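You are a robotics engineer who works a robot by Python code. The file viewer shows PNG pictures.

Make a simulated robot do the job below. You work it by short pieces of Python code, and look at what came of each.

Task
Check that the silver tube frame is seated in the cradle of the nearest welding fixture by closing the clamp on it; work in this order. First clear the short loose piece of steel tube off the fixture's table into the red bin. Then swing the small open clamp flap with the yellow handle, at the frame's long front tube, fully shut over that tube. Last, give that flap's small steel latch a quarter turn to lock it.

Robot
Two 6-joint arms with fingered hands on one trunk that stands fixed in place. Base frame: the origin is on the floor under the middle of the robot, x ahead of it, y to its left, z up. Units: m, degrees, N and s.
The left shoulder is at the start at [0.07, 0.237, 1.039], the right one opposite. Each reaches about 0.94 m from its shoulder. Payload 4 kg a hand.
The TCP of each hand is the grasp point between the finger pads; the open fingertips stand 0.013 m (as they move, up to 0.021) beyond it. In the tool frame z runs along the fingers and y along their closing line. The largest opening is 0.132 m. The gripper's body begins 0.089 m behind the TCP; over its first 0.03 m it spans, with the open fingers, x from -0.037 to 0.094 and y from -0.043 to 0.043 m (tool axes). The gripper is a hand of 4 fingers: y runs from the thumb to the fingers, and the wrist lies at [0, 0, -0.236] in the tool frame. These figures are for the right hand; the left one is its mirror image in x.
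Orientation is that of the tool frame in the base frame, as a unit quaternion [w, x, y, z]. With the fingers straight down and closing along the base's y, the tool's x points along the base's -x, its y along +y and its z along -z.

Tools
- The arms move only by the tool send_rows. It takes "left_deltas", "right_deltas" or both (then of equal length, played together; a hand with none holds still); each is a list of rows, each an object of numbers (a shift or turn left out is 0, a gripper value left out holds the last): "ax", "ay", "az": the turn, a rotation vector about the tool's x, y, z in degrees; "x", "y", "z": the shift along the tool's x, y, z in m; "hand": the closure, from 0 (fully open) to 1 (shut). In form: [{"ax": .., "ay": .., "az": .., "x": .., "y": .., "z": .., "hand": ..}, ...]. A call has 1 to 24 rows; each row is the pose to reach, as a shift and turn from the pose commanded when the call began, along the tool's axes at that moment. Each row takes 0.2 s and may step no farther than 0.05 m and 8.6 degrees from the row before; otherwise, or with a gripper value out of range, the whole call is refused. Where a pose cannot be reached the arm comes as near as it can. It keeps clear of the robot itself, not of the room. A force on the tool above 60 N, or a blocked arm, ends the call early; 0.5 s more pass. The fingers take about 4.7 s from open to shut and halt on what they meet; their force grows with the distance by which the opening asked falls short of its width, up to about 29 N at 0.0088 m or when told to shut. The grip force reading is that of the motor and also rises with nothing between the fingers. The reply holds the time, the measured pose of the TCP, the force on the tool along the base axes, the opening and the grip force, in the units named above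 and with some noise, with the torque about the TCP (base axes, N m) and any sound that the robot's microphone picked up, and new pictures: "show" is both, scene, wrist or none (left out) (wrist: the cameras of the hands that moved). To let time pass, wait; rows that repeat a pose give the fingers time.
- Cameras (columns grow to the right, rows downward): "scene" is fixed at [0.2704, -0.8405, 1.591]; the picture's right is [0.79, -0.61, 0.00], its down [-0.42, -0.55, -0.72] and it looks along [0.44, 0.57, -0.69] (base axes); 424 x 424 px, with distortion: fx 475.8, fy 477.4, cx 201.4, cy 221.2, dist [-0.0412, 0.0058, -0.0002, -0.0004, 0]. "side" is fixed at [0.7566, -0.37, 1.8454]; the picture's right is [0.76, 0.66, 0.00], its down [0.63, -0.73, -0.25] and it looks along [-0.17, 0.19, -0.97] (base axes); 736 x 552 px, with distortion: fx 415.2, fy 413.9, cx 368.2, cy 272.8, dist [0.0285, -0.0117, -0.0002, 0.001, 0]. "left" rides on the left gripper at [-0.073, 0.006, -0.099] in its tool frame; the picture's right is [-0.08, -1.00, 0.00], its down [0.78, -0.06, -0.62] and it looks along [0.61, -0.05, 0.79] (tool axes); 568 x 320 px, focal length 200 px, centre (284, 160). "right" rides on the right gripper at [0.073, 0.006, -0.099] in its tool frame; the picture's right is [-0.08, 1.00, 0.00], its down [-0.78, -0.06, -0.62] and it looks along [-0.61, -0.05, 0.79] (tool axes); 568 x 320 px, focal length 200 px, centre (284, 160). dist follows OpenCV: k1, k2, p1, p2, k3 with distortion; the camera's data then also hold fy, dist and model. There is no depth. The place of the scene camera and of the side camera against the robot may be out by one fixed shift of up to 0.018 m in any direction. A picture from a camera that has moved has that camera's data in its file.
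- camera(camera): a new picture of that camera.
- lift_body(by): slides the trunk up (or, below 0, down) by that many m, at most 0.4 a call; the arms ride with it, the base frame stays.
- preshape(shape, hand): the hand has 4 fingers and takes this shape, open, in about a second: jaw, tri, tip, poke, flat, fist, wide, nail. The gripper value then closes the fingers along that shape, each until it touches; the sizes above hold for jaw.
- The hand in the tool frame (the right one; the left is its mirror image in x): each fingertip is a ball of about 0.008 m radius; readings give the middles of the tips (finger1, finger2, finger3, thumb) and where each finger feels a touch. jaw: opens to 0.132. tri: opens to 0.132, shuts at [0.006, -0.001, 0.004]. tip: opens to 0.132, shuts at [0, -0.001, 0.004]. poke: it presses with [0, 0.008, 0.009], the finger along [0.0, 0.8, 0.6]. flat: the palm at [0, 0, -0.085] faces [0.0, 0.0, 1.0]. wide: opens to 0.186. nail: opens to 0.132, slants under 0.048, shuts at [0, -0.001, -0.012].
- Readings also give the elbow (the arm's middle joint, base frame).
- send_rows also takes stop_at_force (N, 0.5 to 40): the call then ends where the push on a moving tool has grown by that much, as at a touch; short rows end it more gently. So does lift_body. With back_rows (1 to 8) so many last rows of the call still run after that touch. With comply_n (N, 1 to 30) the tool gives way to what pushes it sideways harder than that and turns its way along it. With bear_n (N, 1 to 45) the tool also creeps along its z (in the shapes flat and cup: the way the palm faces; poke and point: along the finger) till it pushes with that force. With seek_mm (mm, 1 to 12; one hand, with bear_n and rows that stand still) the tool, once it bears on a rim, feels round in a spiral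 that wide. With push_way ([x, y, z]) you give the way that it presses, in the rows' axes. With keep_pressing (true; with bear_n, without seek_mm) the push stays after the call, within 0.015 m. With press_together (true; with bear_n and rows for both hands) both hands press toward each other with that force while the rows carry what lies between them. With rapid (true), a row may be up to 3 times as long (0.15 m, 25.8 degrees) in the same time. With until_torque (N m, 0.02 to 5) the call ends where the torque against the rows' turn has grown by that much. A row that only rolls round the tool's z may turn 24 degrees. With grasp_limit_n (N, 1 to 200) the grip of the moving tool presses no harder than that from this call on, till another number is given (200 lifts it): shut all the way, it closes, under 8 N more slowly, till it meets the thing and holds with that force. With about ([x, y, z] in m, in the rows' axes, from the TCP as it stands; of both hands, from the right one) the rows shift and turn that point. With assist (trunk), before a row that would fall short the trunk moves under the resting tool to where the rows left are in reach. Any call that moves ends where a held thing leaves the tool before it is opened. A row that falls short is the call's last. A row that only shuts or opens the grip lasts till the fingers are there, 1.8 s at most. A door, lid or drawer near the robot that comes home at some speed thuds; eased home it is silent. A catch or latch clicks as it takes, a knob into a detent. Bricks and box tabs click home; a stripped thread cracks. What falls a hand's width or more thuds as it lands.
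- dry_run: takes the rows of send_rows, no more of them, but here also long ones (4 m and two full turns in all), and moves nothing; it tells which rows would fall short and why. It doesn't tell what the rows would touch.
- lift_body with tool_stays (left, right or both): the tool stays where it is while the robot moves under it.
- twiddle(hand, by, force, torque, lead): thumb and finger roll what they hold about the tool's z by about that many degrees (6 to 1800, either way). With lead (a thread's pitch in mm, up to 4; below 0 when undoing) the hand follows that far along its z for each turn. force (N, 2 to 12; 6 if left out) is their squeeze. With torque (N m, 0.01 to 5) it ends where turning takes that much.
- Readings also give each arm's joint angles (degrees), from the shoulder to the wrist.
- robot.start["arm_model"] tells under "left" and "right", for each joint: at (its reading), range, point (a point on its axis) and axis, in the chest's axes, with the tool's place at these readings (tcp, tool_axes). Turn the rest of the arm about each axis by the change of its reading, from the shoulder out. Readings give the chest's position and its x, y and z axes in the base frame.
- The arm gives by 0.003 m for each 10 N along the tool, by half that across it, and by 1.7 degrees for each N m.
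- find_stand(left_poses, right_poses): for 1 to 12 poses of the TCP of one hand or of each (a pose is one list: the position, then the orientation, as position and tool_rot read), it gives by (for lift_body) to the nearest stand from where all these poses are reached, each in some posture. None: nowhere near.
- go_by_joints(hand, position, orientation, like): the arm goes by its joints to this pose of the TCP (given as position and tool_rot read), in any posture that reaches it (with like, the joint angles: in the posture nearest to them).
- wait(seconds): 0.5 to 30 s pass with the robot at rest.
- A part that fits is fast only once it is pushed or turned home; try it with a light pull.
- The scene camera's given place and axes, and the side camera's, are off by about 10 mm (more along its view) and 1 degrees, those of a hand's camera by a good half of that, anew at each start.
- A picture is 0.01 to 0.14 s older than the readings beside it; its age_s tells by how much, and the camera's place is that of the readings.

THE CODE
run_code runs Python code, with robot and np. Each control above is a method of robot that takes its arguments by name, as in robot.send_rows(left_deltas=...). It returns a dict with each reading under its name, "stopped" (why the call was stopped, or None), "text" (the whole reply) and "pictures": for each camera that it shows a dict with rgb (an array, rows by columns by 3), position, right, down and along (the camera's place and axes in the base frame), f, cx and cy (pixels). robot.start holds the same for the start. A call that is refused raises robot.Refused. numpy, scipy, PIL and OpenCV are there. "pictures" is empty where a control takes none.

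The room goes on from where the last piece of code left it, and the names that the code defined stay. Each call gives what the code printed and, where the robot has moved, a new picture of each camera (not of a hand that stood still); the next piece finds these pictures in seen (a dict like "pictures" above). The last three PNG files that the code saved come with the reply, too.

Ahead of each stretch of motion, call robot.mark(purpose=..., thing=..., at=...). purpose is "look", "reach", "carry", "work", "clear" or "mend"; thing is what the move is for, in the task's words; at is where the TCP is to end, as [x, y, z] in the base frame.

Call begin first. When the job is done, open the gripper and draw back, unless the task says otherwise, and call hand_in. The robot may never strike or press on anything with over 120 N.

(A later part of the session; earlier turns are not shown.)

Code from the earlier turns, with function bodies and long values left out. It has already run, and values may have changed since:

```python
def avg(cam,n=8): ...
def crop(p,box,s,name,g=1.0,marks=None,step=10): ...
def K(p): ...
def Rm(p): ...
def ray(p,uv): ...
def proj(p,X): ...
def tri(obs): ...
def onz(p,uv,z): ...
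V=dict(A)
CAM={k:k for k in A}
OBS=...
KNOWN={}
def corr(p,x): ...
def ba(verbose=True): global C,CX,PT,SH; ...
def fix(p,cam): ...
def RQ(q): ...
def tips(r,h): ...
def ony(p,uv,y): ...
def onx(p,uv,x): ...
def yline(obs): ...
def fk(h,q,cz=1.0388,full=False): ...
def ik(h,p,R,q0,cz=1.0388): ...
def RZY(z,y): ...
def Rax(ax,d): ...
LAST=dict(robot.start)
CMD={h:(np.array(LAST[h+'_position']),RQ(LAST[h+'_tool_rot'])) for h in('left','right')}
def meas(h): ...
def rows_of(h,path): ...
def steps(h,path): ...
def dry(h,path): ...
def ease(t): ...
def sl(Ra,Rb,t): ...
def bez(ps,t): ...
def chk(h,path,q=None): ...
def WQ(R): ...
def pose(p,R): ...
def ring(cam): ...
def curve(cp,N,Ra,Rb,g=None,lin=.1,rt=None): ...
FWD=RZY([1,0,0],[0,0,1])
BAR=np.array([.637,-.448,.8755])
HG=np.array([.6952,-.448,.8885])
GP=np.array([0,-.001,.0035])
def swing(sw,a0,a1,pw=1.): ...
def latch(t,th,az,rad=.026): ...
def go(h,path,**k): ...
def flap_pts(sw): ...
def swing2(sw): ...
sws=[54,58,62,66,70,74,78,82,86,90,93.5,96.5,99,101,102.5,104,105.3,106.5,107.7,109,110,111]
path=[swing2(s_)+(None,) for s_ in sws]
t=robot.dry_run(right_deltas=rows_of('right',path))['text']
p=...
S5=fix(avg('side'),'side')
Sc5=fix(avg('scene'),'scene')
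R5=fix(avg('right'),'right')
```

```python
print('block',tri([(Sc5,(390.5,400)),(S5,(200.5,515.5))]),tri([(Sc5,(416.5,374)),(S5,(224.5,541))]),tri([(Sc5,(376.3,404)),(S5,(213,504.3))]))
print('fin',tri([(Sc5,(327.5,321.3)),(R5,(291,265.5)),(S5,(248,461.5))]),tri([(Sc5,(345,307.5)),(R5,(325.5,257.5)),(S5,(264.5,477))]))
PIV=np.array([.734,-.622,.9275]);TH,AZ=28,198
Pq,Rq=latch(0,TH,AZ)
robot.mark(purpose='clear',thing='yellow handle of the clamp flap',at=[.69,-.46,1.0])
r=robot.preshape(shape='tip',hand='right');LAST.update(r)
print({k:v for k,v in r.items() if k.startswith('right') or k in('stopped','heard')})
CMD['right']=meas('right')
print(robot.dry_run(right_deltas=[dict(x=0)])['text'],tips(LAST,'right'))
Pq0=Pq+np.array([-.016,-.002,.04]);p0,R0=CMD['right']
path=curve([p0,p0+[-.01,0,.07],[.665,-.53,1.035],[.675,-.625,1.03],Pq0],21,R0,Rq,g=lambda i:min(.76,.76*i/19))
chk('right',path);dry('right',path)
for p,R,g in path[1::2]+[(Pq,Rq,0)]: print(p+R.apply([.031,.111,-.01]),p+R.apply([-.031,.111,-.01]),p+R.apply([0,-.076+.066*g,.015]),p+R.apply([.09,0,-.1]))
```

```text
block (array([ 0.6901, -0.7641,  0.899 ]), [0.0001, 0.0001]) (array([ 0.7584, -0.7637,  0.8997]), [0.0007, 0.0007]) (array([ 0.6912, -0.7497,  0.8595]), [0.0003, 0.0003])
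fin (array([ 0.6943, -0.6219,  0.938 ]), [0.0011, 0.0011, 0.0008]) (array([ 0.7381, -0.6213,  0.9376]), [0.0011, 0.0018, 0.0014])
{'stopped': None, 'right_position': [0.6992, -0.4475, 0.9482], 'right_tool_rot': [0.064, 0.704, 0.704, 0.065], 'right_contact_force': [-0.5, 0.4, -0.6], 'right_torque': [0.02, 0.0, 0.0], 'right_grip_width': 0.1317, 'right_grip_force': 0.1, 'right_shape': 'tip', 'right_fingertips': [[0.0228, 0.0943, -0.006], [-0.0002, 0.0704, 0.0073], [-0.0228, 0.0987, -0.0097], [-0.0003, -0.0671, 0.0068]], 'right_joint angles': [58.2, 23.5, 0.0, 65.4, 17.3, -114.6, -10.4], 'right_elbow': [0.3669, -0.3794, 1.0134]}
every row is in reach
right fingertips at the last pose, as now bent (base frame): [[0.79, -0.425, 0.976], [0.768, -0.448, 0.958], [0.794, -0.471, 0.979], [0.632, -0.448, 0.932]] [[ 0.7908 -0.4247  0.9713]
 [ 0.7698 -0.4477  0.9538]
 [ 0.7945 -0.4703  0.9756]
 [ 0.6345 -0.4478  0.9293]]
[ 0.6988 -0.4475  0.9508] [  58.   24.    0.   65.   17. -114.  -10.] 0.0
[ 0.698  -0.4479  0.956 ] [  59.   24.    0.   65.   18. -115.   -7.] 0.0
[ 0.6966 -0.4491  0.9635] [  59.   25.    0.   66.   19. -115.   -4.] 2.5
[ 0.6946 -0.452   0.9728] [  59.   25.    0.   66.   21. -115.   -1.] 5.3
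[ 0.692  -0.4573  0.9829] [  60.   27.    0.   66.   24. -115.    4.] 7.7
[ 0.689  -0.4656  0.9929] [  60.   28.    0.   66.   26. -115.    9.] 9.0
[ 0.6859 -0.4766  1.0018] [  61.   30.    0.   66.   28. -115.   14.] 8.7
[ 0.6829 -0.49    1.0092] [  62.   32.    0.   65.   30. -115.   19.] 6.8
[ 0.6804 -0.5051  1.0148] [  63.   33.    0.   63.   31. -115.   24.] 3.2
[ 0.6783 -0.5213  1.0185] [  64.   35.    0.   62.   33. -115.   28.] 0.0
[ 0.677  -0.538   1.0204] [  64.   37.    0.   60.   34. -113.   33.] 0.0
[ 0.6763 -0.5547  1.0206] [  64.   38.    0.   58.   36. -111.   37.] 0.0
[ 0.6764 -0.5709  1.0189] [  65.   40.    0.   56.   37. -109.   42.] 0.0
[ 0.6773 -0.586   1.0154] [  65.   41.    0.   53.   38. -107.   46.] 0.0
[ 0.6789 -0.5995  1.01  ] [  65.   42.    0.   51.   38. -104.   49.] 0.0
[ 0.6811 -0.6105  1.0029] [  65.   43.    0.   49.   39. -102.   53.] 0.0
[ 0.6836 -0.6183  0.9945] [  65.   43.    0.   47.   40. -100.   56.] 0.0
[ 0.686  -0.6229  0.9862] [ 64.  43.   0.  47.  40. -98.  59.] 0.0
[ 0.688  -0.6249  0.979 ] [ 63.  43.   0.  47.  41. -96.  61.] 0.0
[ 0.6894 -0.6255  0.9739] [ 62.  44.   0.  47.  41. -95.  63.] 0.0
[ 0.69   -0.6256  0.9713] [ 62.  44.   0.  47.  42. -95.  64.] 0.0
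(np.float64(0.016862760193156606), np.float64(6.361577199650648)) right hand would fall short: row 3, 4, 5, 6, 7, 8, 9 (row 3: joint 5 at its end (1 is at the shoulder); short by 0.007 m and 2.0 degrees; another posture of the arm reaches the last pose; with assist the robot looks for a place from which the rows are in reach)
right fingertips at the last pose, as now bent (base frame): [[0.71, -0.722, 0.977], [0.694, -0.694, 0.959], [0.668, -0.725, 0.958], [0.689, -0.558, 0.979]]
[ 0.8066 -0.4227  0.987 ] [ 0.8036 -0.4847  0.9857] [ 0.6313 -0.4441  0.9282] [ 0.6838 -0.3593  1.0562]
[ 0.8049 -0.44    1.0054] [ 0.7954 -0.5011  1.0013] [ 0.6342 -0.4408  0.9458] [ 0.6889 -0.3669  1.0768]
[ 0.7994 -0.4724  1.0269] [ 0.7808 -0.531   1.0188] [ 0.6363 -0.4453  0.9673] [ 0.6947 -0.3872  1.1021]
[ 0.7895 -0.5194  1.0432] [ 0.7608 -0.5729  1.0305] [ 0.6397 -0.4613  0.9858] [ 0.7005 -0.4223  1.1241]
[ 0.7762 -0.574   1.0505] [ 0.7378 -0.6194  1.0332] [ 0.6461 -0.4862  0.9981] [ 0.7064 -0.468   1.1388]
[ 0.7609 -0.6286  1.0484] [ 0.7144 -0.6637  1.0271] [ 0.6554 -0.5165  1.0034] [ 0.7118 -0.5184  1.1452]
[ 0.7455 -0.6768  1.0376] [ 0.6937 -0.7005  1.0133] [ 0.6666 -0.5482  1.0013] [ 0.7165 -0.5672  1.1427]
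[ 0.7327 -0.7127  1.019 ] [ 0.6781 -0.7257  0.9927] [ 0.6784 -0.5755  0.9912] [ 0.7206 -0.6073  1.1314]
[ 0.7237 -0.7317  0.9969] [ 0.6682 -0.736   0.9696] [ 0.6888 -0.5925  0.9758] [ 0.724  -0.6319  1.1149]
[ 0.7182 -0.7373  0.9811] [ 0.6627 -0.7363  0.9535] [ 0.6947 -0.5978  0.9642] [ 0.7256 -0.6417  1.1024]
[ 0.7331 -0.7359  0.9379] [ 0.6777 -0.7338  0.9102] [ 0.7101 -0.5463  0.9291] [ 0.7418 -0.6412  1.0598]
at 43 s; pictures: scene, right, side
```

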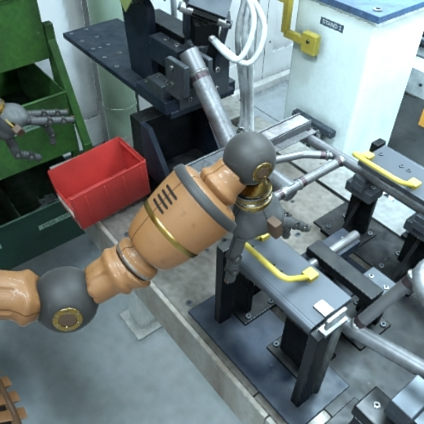

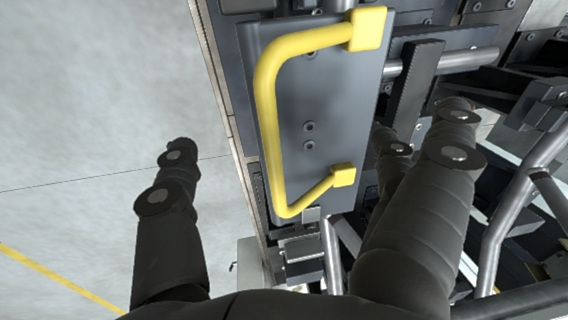

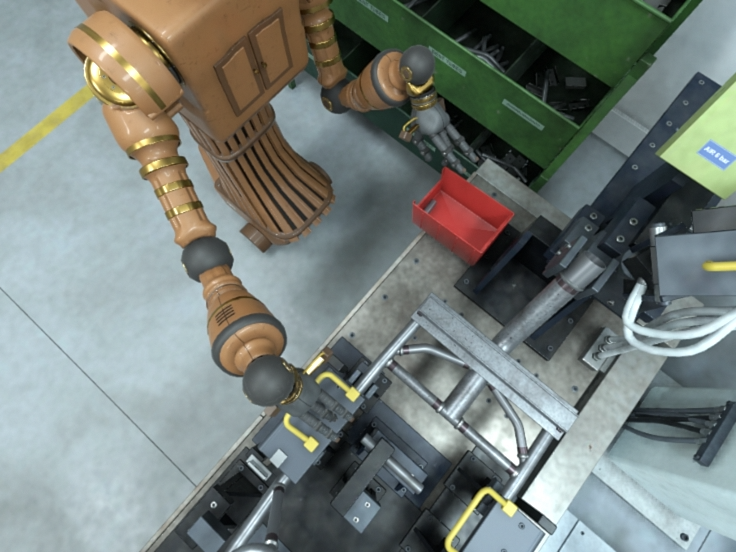

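```python
R6=fix(avg('right',4),'right')
print('upper tube',tri([(R6,(492,243)),(Sc5,(420,275)),(S5,(268,551))]),[onz(R6,uv,z) for uv in[(489,275),(489,303)] for z in(1.0,1.03)],onz(S5,(232,551),1.01),onz(S5,(250,545),1.01))
pm,Rm_=meas('right');CMD['right']=(pm+[-.0012,-.0003,.0037],Rax('y',-.6)*Rm_);p0,R0=CMD['right']
N=21
path=curve([p0,p0+[-.012,0,.07],[.665,-.53,1.03],[.675,-.625,1.025],Pq0],N,R0,Rq,g=lambda i:min(.76,.76*i/19))
def bump(i):
    u=.1*i/N+.9*ease(i/N);return u*(1-u)**2.5/.123
path=[(p,Rax('y',-9*bump(i+1))*R,g) for i,(p,R,g) in enumerate(path)]
chk('right',path);dry('right',path)
for p,R,g in path[1::2]: print(p+R.apply([.031,.111,-.01]),p+R.apply([0,.074-.066*g,.015]),p+R.apply([0,-.076+.066*g,.015]))
```

```text
upper tube (array([ 0.873 , -0.6524,  0.9785]), [0.0691, 0.0179, 0.0567]) [array([ 0.904 , -0.6219,  1.    ]), array([ 0.7836, -0.4836,  1.03  ]), array([ 1.0067, -0.7847,  1.    ]), array([ 0.8293, -0.5561,  1.03  ])] [ 0.7802 -0.7187  1.01  ] [ 0.7974 -0.6922  1.01  ]
[ 0.6976 -0.4478  0.9544] [  57.   24.    0.   67.   19. -114.   -9.] 0.0
[ 0.6966 -0.4482  0.9595] [  57.   25.    0.   69.   20. -114.   -6.] 0.0
[ 0.6951 -0.4494  0.9668] [  56.   26.    0.   72.   23. -114.   -2.] 0.0
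[ 0.693  -0.4522  0.9758] [  55.   28.    0.   74.   26. -113.    2.] 0.0
[ 0.6903 -0.4576  0.9856] [  54.   29.    0.   76.   29. -112.    7.] 0.0
[ 0.6872 -0.4659  0.9951] [  54.   32.    0.   77.   32. -112.   13.] 0.0
[ 0.6841 -0.4771  1.0033] [  54.   34.    0.   77.   35. -111.   18.] 0.0
[ 0.6813 -0.4907  1.0097] [  55.   36.    0.   76.   38. -110.   23.] 0.0
[ 0.679  -0.5057  1.0143] [  55.   38.    0.   74.   40. -109.   28.] 0.0
[ 0.6773 -0.5217  1.0171] [  57.   39.    0.   71.   41. -109.   32.] 0.0
[ 0.6762 -0.5382  1.0183] [  58.   40.    0.   68.   42. -108.   36.] 0.0
[ 0.6757 -0.5545  1.018 ] [  59.   41.    0.   64.   42. -107.   40.] 0.0
[ 0.676  -0.5703  1.0161] [  61.   42.    0.   60.   41. -106.   44.] 0.0
[ 0.677  -0.5851  1.0126] [  62.   42.    0.   57.   41. -105.   47.] 0.0
[ 0.6786 -0.5984  1.0076] [  63.   43.    0.   53.   41. -103.   50.] 0.0
[ 0.6808 -0.6094  1.0011] [  64.   43.    0.   50.   40. -101.   53.] 0.0
[ 0.6833 -0.6176  0.9935] [  64.   43.    0.   48.   40. -100.   56.] 0.0
[ 0.6858 -0.6225  0.9856] [ 64.  43.   0.  47.  41. -98.  59.] 0.0
[ 0.6879 -0.6248  0.9787] [ 63.  44.   0.  47.  41. -96.  61.] 0.0
[ 0.6893 -0.6255  0.9738] [ 62.  44.   0.  47.  41. -95.  63.] 0.0
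[ 0.69   -0.6256  0.9713] [ 62.  44.   0.  47.  42. -95.  64.] 0.0
(np.float64(0.016493569729179182), np.float64(6.419231909093265)) every row is in reach
right fingertips at the last pose, as now bent (base frame): [[0.711, -0.721, 0.973], [0.695, -0.694, 0.955], [0.669, -0.724, 0.955], [0.691, -0.558, 0.975]]
[ 0.8036 -0.423   0.9957] [ 0.7668 -0.4515  0.9609] [ 0.6314 -0.4444  0.9285]
[ 0.799  -0.4402  1.0204] [ 0.7572 -0.4621  0.9801] [ 0.6359 -0.441   0.9424]
[ 0.7909 -0.4728  1.0458] [ 0.7444 -0.4835  1.    ] [ 0.6391 -0.4457  0.9616]
[ 0.781  -0.52    1.0605] [ 0.7303 -0.5155  1.0118] [ 0.6425 -0.4619  0.9796]
[ 0.7701 -0.5745  1.0616] [ 0.7171 -0.5517  1.0139] [ 0.648  -0.4867  0.9926]
[ 0.7577 -0.6284  1.0527] [ 0.7059 -0.5866  1.0094] [ 0.6563 -0.5164  0.9991]
[ 0.7443 -0.6759  1.0375] [ 0.6982 -0.6165  0.9999] [ 0.6668 -0.5473  0.9981]
[ 0.7322 -0.7117  1.0179] [ 0.695  -0.6378  0.986 ] [ 0.6783 -0.5745  0.9894]
[ 0.7234 -0.7314  0.9965] [ 0.6956 -0.6464  0.9695] [ 0.6886 -0.5922  0.9753]
[ 0.7182 -0.7373  0.9811] [ 0.6972 -0.6469  0.9572] [ 0.6947 -0.5978  0.9641]
at 43 s; pictures: scene, side
```

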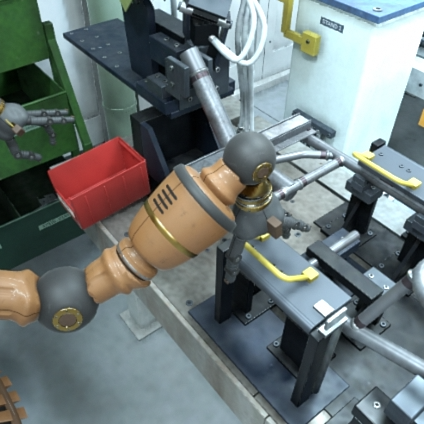

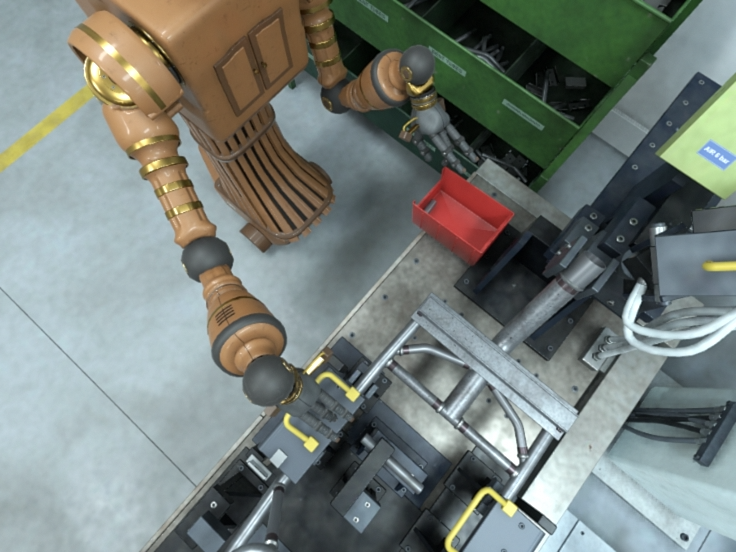

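```python
cand=[[.8225,-.6704,.9866],[.78,-.72,1.01],[.78,-.78,1.01],[.735,-.72,1.01],[.771,-.70,.87],[.69,-.764,.899]]
crop(C['right'],(0,200,180,320),7,'a.png',.7,proj(C['right'],cand));print(proj(C['right'],cand))
crop(C['right2'],(0,180,220,320),6,'b.png',.7,proj(C['right2'],cand));print(proj(C['right2'],cand))
crop(Sc5,(370,230,424,340),8,'c.png',1.3,proj(Sc5,cand));print(proj(Sc5,cand),proj(S5,cand))
```

```text
[[187.3032 306.844 ]
 [160.37   312.5386]
 [139.1499 313.0557]
 [152.3139 307.1868]
 [186.0683 258.7343]
 [149.9036 256.387 ]]
[[200.5068 264.338 ]
 [178.3693 266.3366]
 [160.1372 266.9639]
 [172.3812 259.6582]
 [198.3944 225.7342]
 [168.5301 220.2108]]
[[408.3411 283.0134]
 [424.0812 307.7014]
 [460.2219 335.1424]
 [405.9493 323.5078]
 [384.2045 351.3859]
 [390.3123 399.9576]] [[272.0329 539.6342]
 [231.3645 551.6085]
 [205.8573 582.5876]
 [213.1538 532.6019]
 [255.821  512.8369]
 [200.4929 515.5123]]
at 43 s; pictures: a.png, b.png, c.png
```

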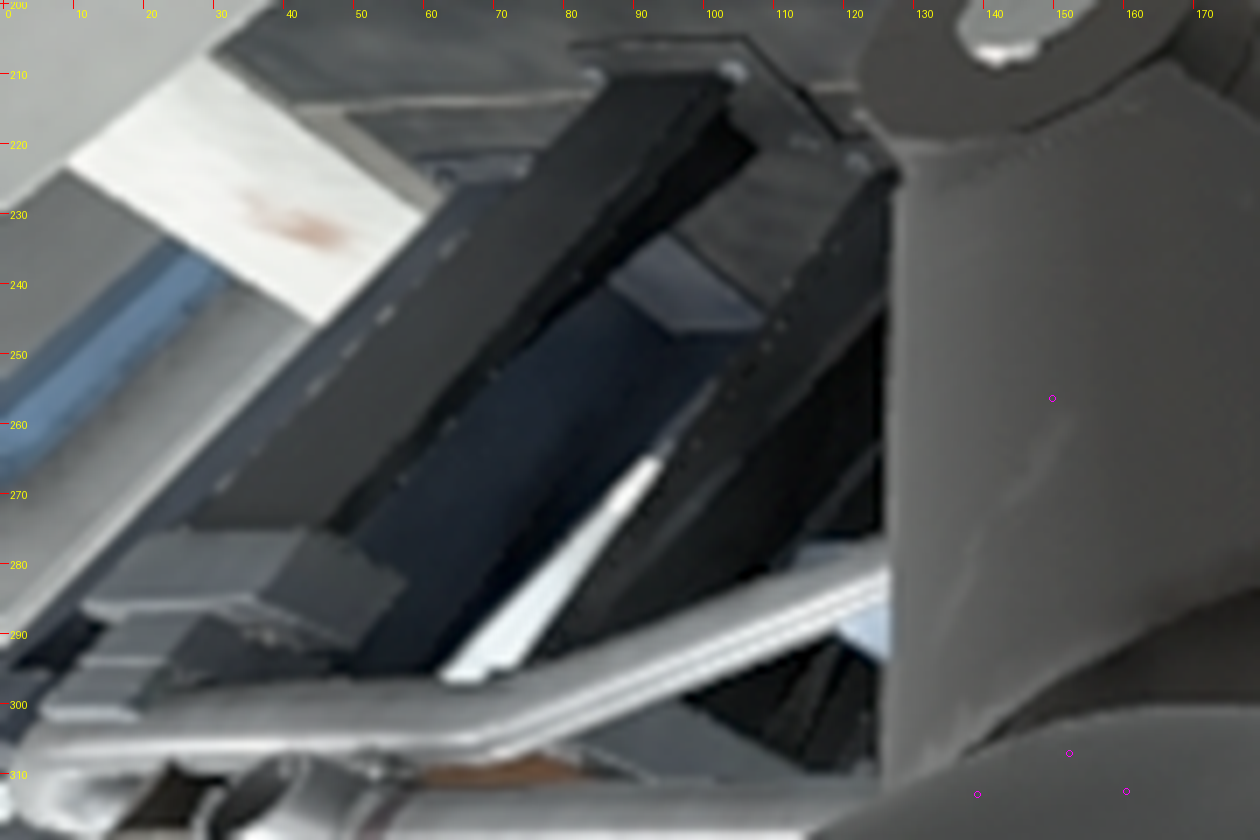

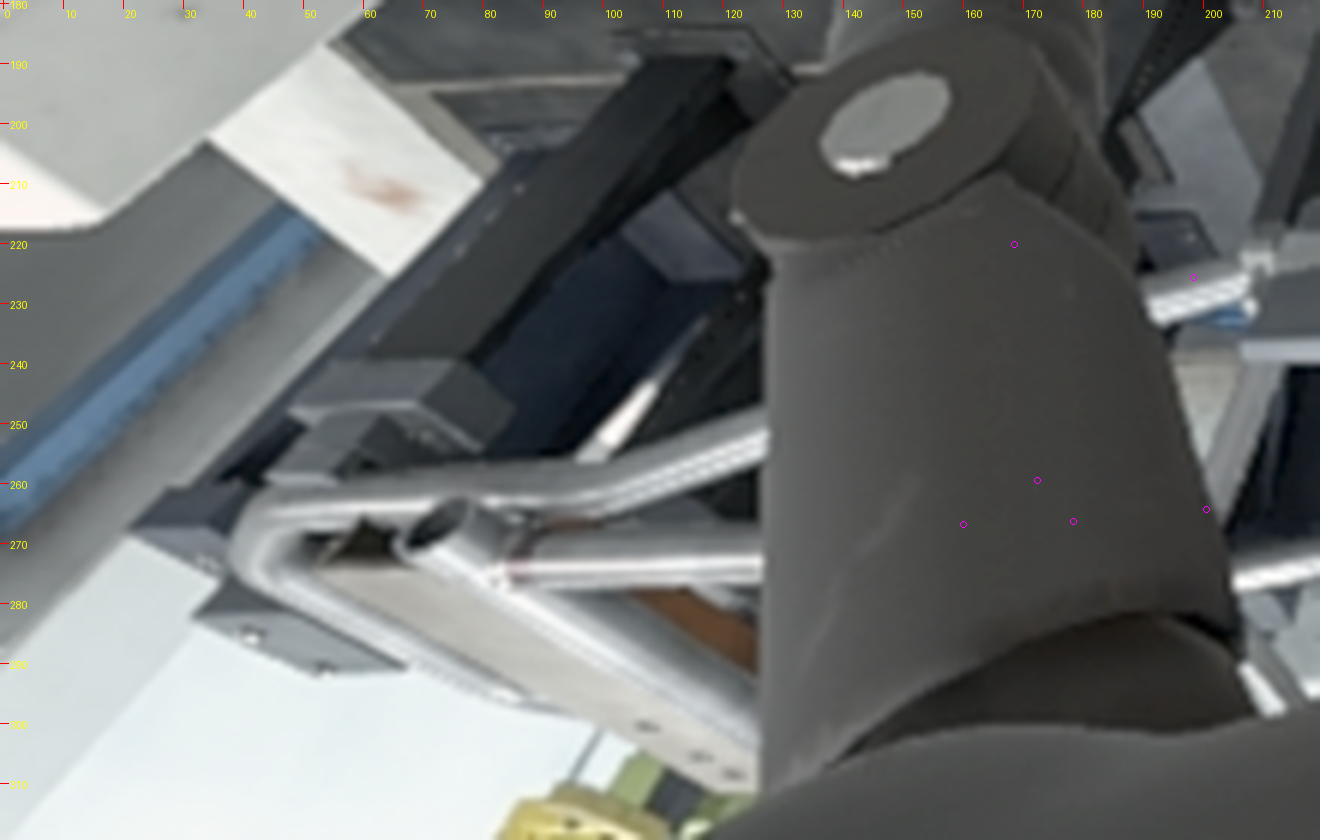

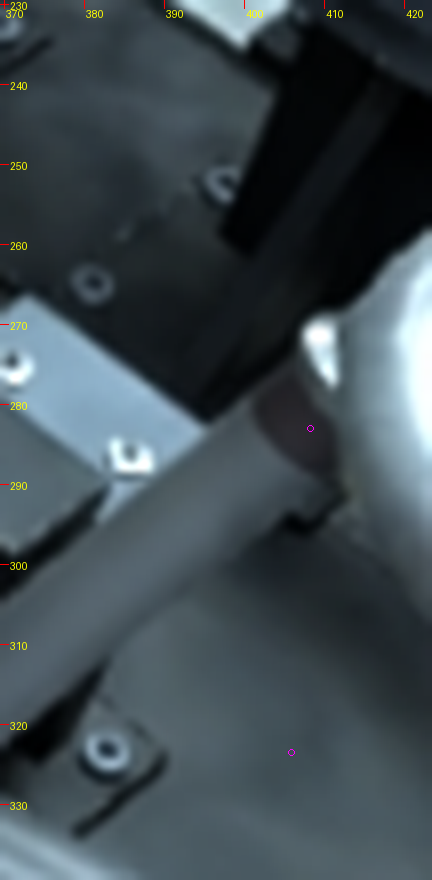

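```python
robot.mark(purpose='reach',thing='small steel latch',at=[float(v) for v in Pq])
r=go('right',path)
V['right4']=avg('right');CAM['right4']='right';p=fix(V['right4'],'right');tr=tips(LAST,'right')
FIN=[[.6943,-.6219,.937],[.7381,-.6215,.937]]
crop(p,(190,30,390,200),7,'a.png',.8,proj(p,[PT[n] for n in('la_mp','la_mm','la_pm')]+FIN+[tr[1],tr[3],[.7217,-.5727,.903],[.7458,-.5718,.903],[.7225,-.6009,.903],[.7466,-.6005,.903]]))
```

```text
time_s: 48.1
right_position: [0.6902, -0.6246, 0.9702]
right_tool_rot: [-0.073, 0.971, 0.0, 0.227]
right_contact_force: [-0.3, 0.2, 0.3]
right_torque: [0.02, -0.03, -0.04]
right_grip_width: 0.03
right_grip_force: 0.0
right_shape: tip
right_fingertips: [[0.0228, 0.1025, -0.0114], [-0.001, 0.0228, 0.0056], [-0.0229, 0.1017, -0.0124], [-0.0004, -0.0253, 0.0036]]
right_joint angles: [62.1, 43.5, 0.0, 47.1, 41.4, -95.4, 64.4]
right_elbow: [0.318, -0.4827, 1.0658]
right joints allow a turn about the tool's z of: [100.0, -230.0]
err [ 0.0002  0.001  -0.0011] [-0.2015  0.3612 -0.02  ]
at 48 s; pictures: scene, right, side, a.png
```

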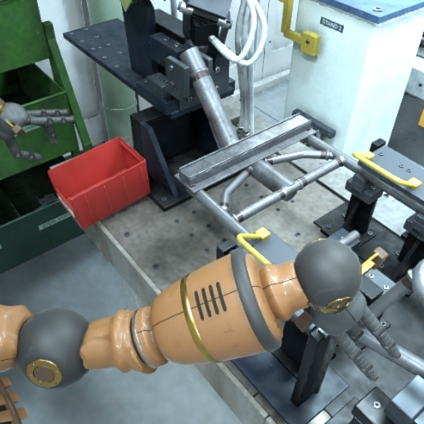

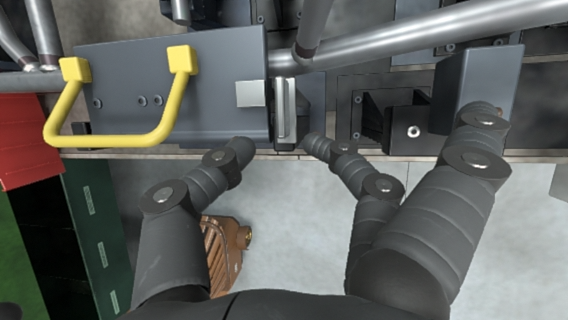

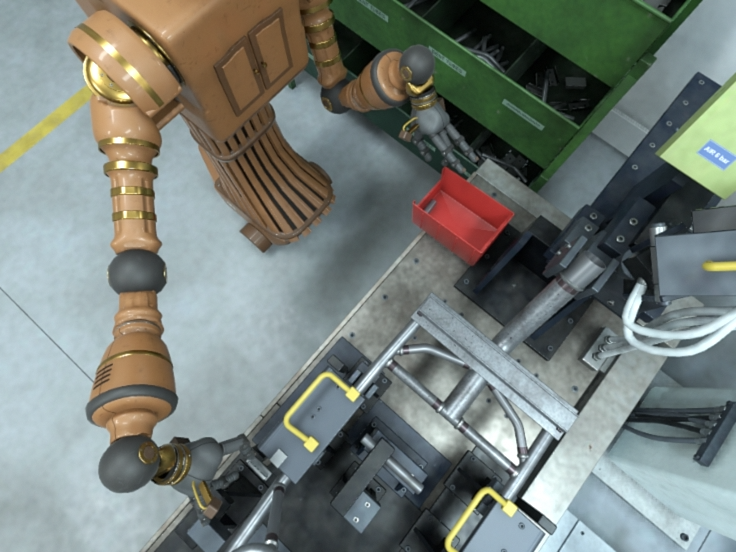

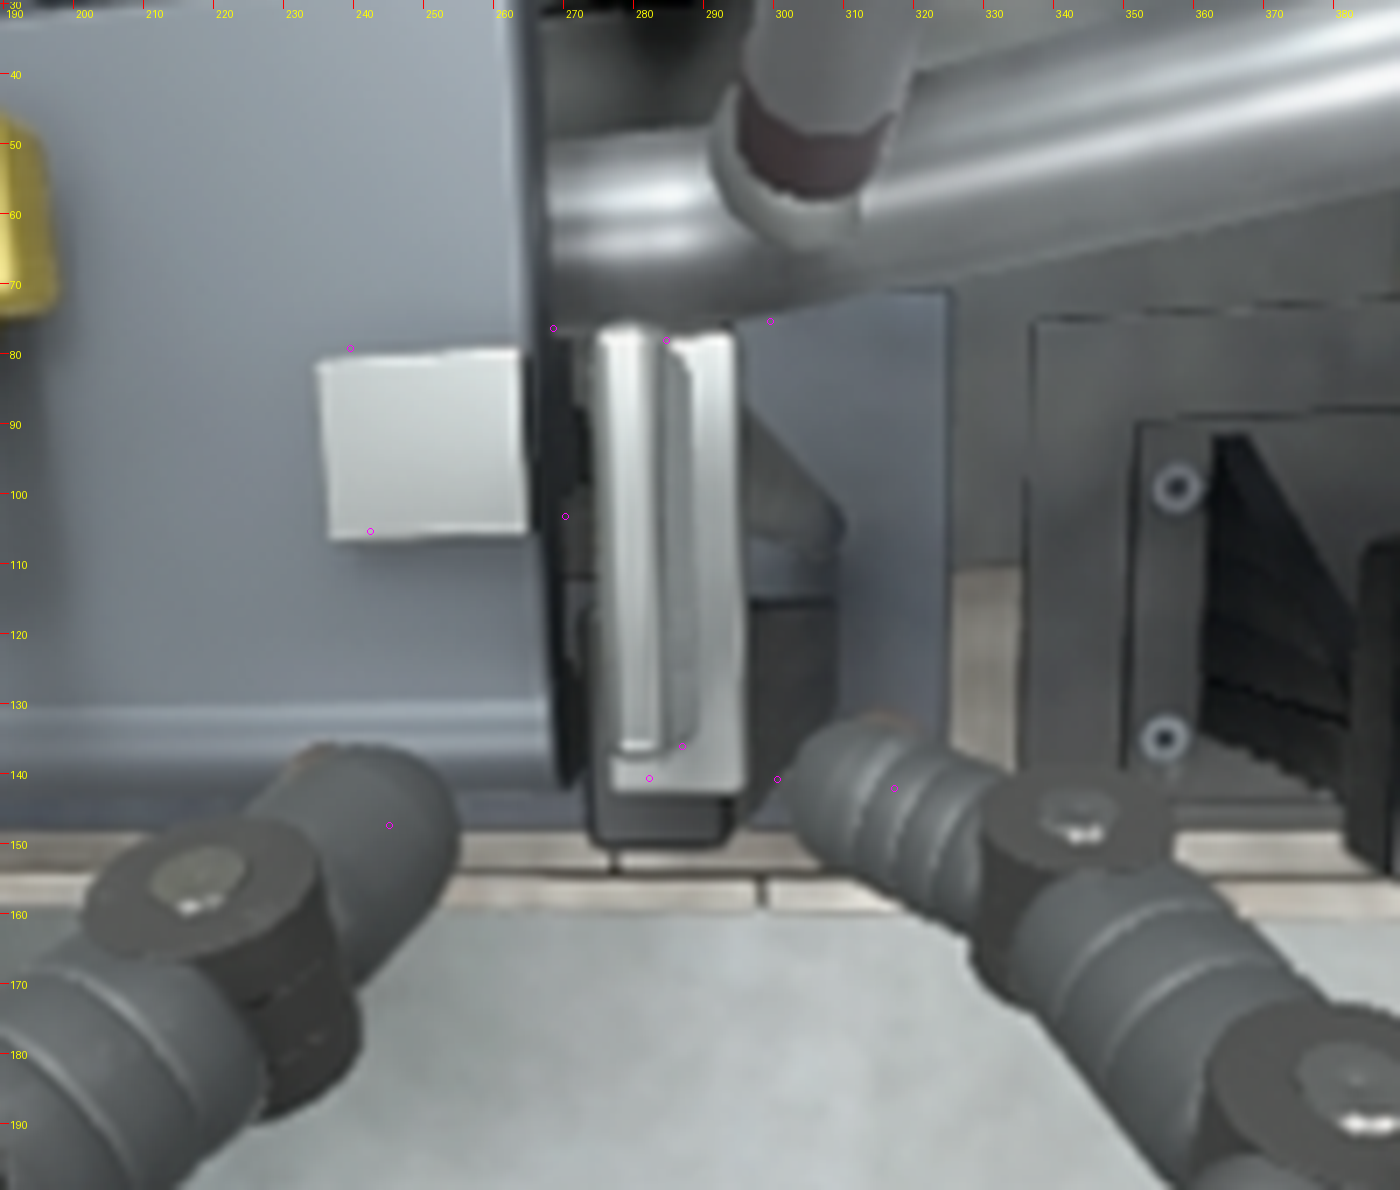

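```python
OBS['la_mp']['right4']=(276.7,142.5);OBS['la_mm']['right4']=(295.7,142.8);OBS['la_pm']['right4']=(294.5,76.8)
OBS['st1']=dict(scene=(312.7,306.3),side=(278.5,448),right4=(236.3,106.7))
OBS['st2']=dict(scene=(321.8,298.5),side=(287,456),right4=(234.6,81))
OBS['st3']=dict(scene=(325.3,316.8),side=(269.3,459.2),right4=(265,105.7))
OBS['st4']=dict(scene=(334.5,308.7),side=(277.6,467.8),right4=(264,79))
OBS['fin1']=dict(scene=(327.5,321.3),side=(248,461.5),right4=(280.7,135.5))
OBS['fin2']=dict(scene=(345,307.5),side=(264.5,477),right4=(278.8,77))
OBS['r4f']=dict(right4=(314.5,143.5));KNOWN['r4f']=(tr[1],.001)
OBS['r4t']=dict(right4=(241.5,149));KNOWN['r4t']=(tr[3],.0015)
ba(False)
for n in('la_mp','la_mm','la_pm','st1','st2','st3','st4','fin1','fin2','r4f','r4t'):print(n,PT[n],[round(float(np.linalg.norm(proj(C[c],PT[n])[0]-uv)),1) for c,uv in OBS[n].items()])
print(tr)
print([onz(C['right4'],uv,.937) for uv in[(280.7,135.5),(278.8,77)]])
pc=V['right4'];print(pc['position'],meas('right')[0]+meas('right')[1].apply([.073,.006,-.099]))
```

```text
scene [ 0.0021  0.0056 -0.0081] [0.3203 0.3515 0.2288]
side [ 0.009  -0.0039  0.0055] [ 0.2395 -0.9918 -0.0644]
left [0.0004 0.0013 0.0025] [ 0.426  -0.009  -0.1693]
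right [ 0.0047  0.0012 -0.0041] [ 0.5976  0.19   -0.0133]
shift [ 0.002  0.004 -0.005]
la_mp [ 0.6873 -0.6112  0.9154] [0.5, 0.1, 0.3]
la_mm [ 0.6869 -0.6286  0.9152] [0.1, 0.2, 0.2, 0.0]
la_pm [ 0.743  -0.6288  0.9157] [0.1, 0.0, 0.1]
st1 [ 0.7213 -0.5704  0.9051] [0.9, 0.3, 0.5]
st2 [ 0.7449 -0.5704  0.9055] [0.2, 0.2, 0.1]
st3 [ 0.7213 -0.5989  0.9044] [0.7, 0.3, 0.4]
st4 [ 0.745  -0.5993  0.9061] [0.4, 0.6, 0.4]
fin1 [ 0.6957 -0.6197  0.938 ] [0.2, 0.8, 0.3]
fin2 [ 0.7397 -0.6196  0.9374] [0.2, 0.6, 0.3]
r4f [ 0.6926 -0.6469  0.9615] [0.1]
r4t [ 0.6907 -0.5992  0.9704] [0.0]
[[ 0.709  -0.7284  0.9758]
 [ 0.6925 -0.6463  0.9616]
 [ 0.6676 -0.7262  0.9567]
 [ 0.6906 -0.599   0.9704]]
[array([ 0.6959, -0.6194,  0.937 ]), array([ 0.7399, -0.6196,  0.937 ])]
[ 0.712  -0.6462  1.0909] [ 0.7122 -0.647   1.0893]
at 48 s; pictures: none, as the robot has not moved
```

```python
PIV=np.array([.7333,-.6198,.9295])
Pq,Rq=latch(0,TH,AZ);p0,R0=CMD['right']
path=curve([p0,p0+[.010,.003,-.02],Pq],8,R0,Rq,g=lambda i:.76+.04*i/8)
turn=[latch(t_,TH,AZ)+(None,) for t_ in np.linspace(6,96,16)]
t=robot.dry_run(right_deltas=rows_of('right',path+turn))['text'];print(t)
if 'fall short' not in t:
    robot.mark(purpose='reach',thing='small steel latch',at=[float(v) for v in Pq])
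    r=go('right',path,stop_at_force=5)
    print(tips(LAST,'right'))
    if not r['stopped']:
        r=go('right',[(Pq,Rq,1.0)],grasp_limit_n=16);print(tips(LAST,'right'))
    p=fix(avg('right',4),'right');crop(p,(180,50,380,220),6,'a.png',.8)
```

```text
every row is in reach
right fingertips at the last pose, as now bent (base frame): [[0.63, -0.6, 0.94], [0.712, -0.593, 0.925], [0.635, -0.559, 0.919], [0.759, -0.596, 0.933]]
time_s: 50.4
right_position: [0.7051, -0.6216, 0.9329]
right_tool_rot: [-0.075, 0.971, 0.002, 0.225]
right_contact_force: [0.1, 0.5, 0.7]
right_torque: [0.0, 0.01, -0.04]
right_grip_width: 0.0275
right_grip_force: 0.0
right_shape: tip
right_fingertips: [[0.0228, 0.1025, -0.0114], [0.0002, 0.0226, 0.0051], [-0.0229, 0.1017, -0.0124], [0.0004, -0.023, 0.0043]]
right_joint angles: [61.8, 41.4, 0.0, 42.0, 40.0, -90.3, 62.1]
right_elbow: [0.3231, -0.4745, 1.0599]
right joints allow a turn about the tool's z of: [110.0, -230.0]
err [-0.0002 -0.0002 -0.0004] [-0.0319  0.5667  0.2724]
[[ 0.7245 -0.7253  0.9381]
 [ 0.7084 -0.6432  0.9252]
 [ 0.6829 -0.7233  0.9191]
 [ 0.7065 -0.5982  0.9326]]
time_s: 52.9
right_position: [0.7052, -0.6218, 0.9327]
right_tool_rot: [-0.075, 0.971, 0.001, 0.226]
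right_contact_force: [-0.3, -2.3, -0.7]
right_mean force: [0.13, -0.78, -0.13]
right_torque: [-0.06, -0.02, 0.01]
right_grip_width: 0.0047
right_grip_force: 10.9
right_shape: tip
right_fingertips: [[0.023, 0.0818, 0.0015], [-0.0003, 0.0088, 0.0049], [-0.0232, 0.0791, 0.0029], [0.0003, -0.0113, 0.0027]]
right_touch: [-, [0.0, 0.0039, 0.0058], -, [-0.0009, -0.0048, 0.0024]]
right_joint angles: [61.7, 41.4, 0.0, 42.3, 39.9, -90.4, 62.3]
right_elbow: [0.3192, -0.4762, 1.0564]
right joints allow a turn about the tool's z of: [110.0, -230.0]
err [-0.0001 -0.0004 -0.0006] [-0.0055  0.4639  0.1526]
[[ 0.7294 -0.7032  0.9296]
 [ 0.7074 -0.6298  0.9269]
 [ 0.6885 -0.6988  0.9084]
 [ 0.7062 -0.6102  0.9321]]
at 53 s; pictures: scene, right, side, a.png
```

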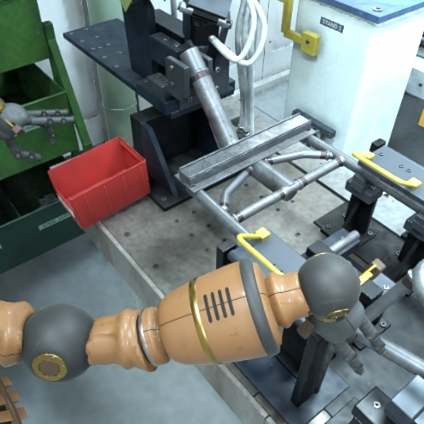

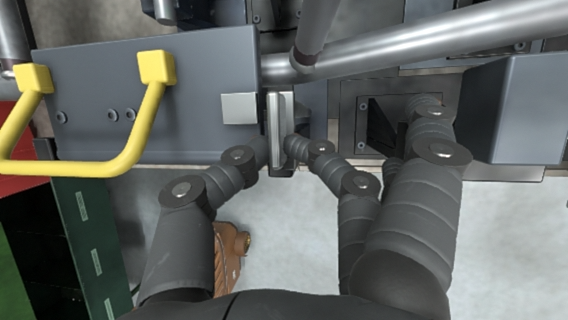

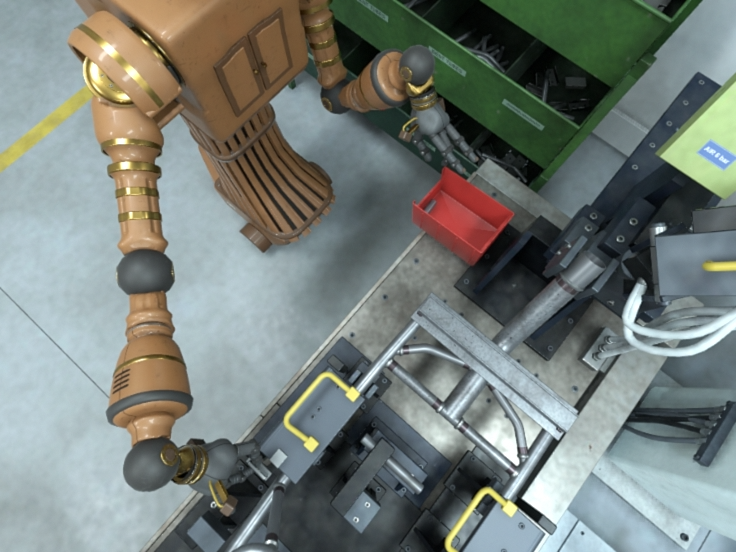

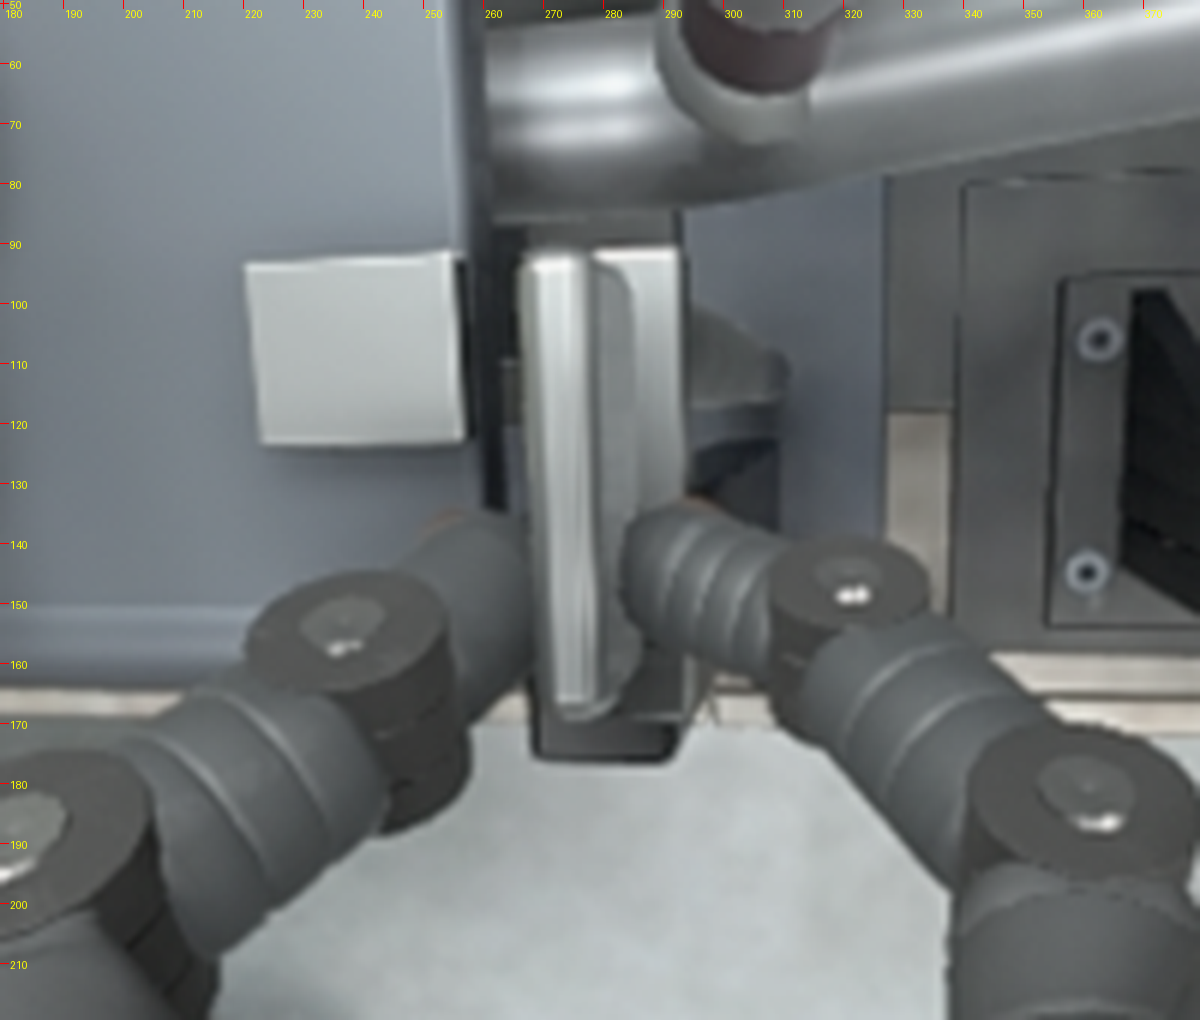

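```python
robot.mark(purpose='work',thing='small steel latch',at=[float(v) for v in latch(90,TH,AZ)[0]])
ts=[1.5,5,10,16,22,28,34,40,46,52,58,64,70,75,79.5,83,86,88.5,90.5,92]
path=[latch(t_,TH,AZ)+(None,) for t_ in ts]
r=go('right',path,stop_at_force=12);print(tips(LAST,'right'))
def lat_pts(t): return [PIV+Rax('z',-t).apply(PT[n]-PIV) for n in('la_mp','la_mm','la_pm','fin1','fin2')]
R7=fix(avg('right',6),'right');crop(R7,(180,50,380,220),6,'a.png',.8,proj(R7,lat_pts(90)))
S7=fix(avg('side',6),'side');crop(S7,(220,410,330,510),10,'b.png',.8,proj(S7,lat_pts(90)))
Sc7=fix(avg('scene',6),'scene');crop(Sc7,(270,250,390,360),9,'c.png',.8,proj(Sc7,lat_pts(90)))
```

```text
time_s: 57.2
right_position: [0.731, -0.5918, 0.9315]
right_tool_rot: [-0.119, -0.675, 0.697, -0.21]
right_contact_force: [-5.5, 0.3, -0.3]
right_torque: [-0.03, 0.08, 0.01]
right_grip_width: 0.0056
right_grip_force: 16.3
right_shape: tip
right_fingertips: [[0.0225, 0.0783, 0.0042], [0.0004, 0.0102, 0.006], [-0.0229, 0.0782, 0.0031], [-0.0002, -0.0099, 0.0019]]
right_touch: [-, [-0.0007, 0.0052, 0.0048], -, [0.0008, -0.0036, 0.0015]]
right_joint angles: [67.5, 22.7, 0.0, 39.8, -14.3, -92.4, 159.1]
right_elbow: [0.3868, -0.3762, 1.0611]
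right joints allow a turn about the tool's z of: [10.0, -330.0]
err [-0.0016 -0.     -0.0018] [-0.1418  0.7489 -0.0265]
[[ 0.6525 -0.6137  0.9276]
 [ 0.7216 -0.5949  0.925 ]
 [ 0.6552 -0.5728  0.9081]
 [ 0.741  -0.5925  0.931 ]]
at 57 s; pictures: scene, right, side, a.png, b.png, c.png
```

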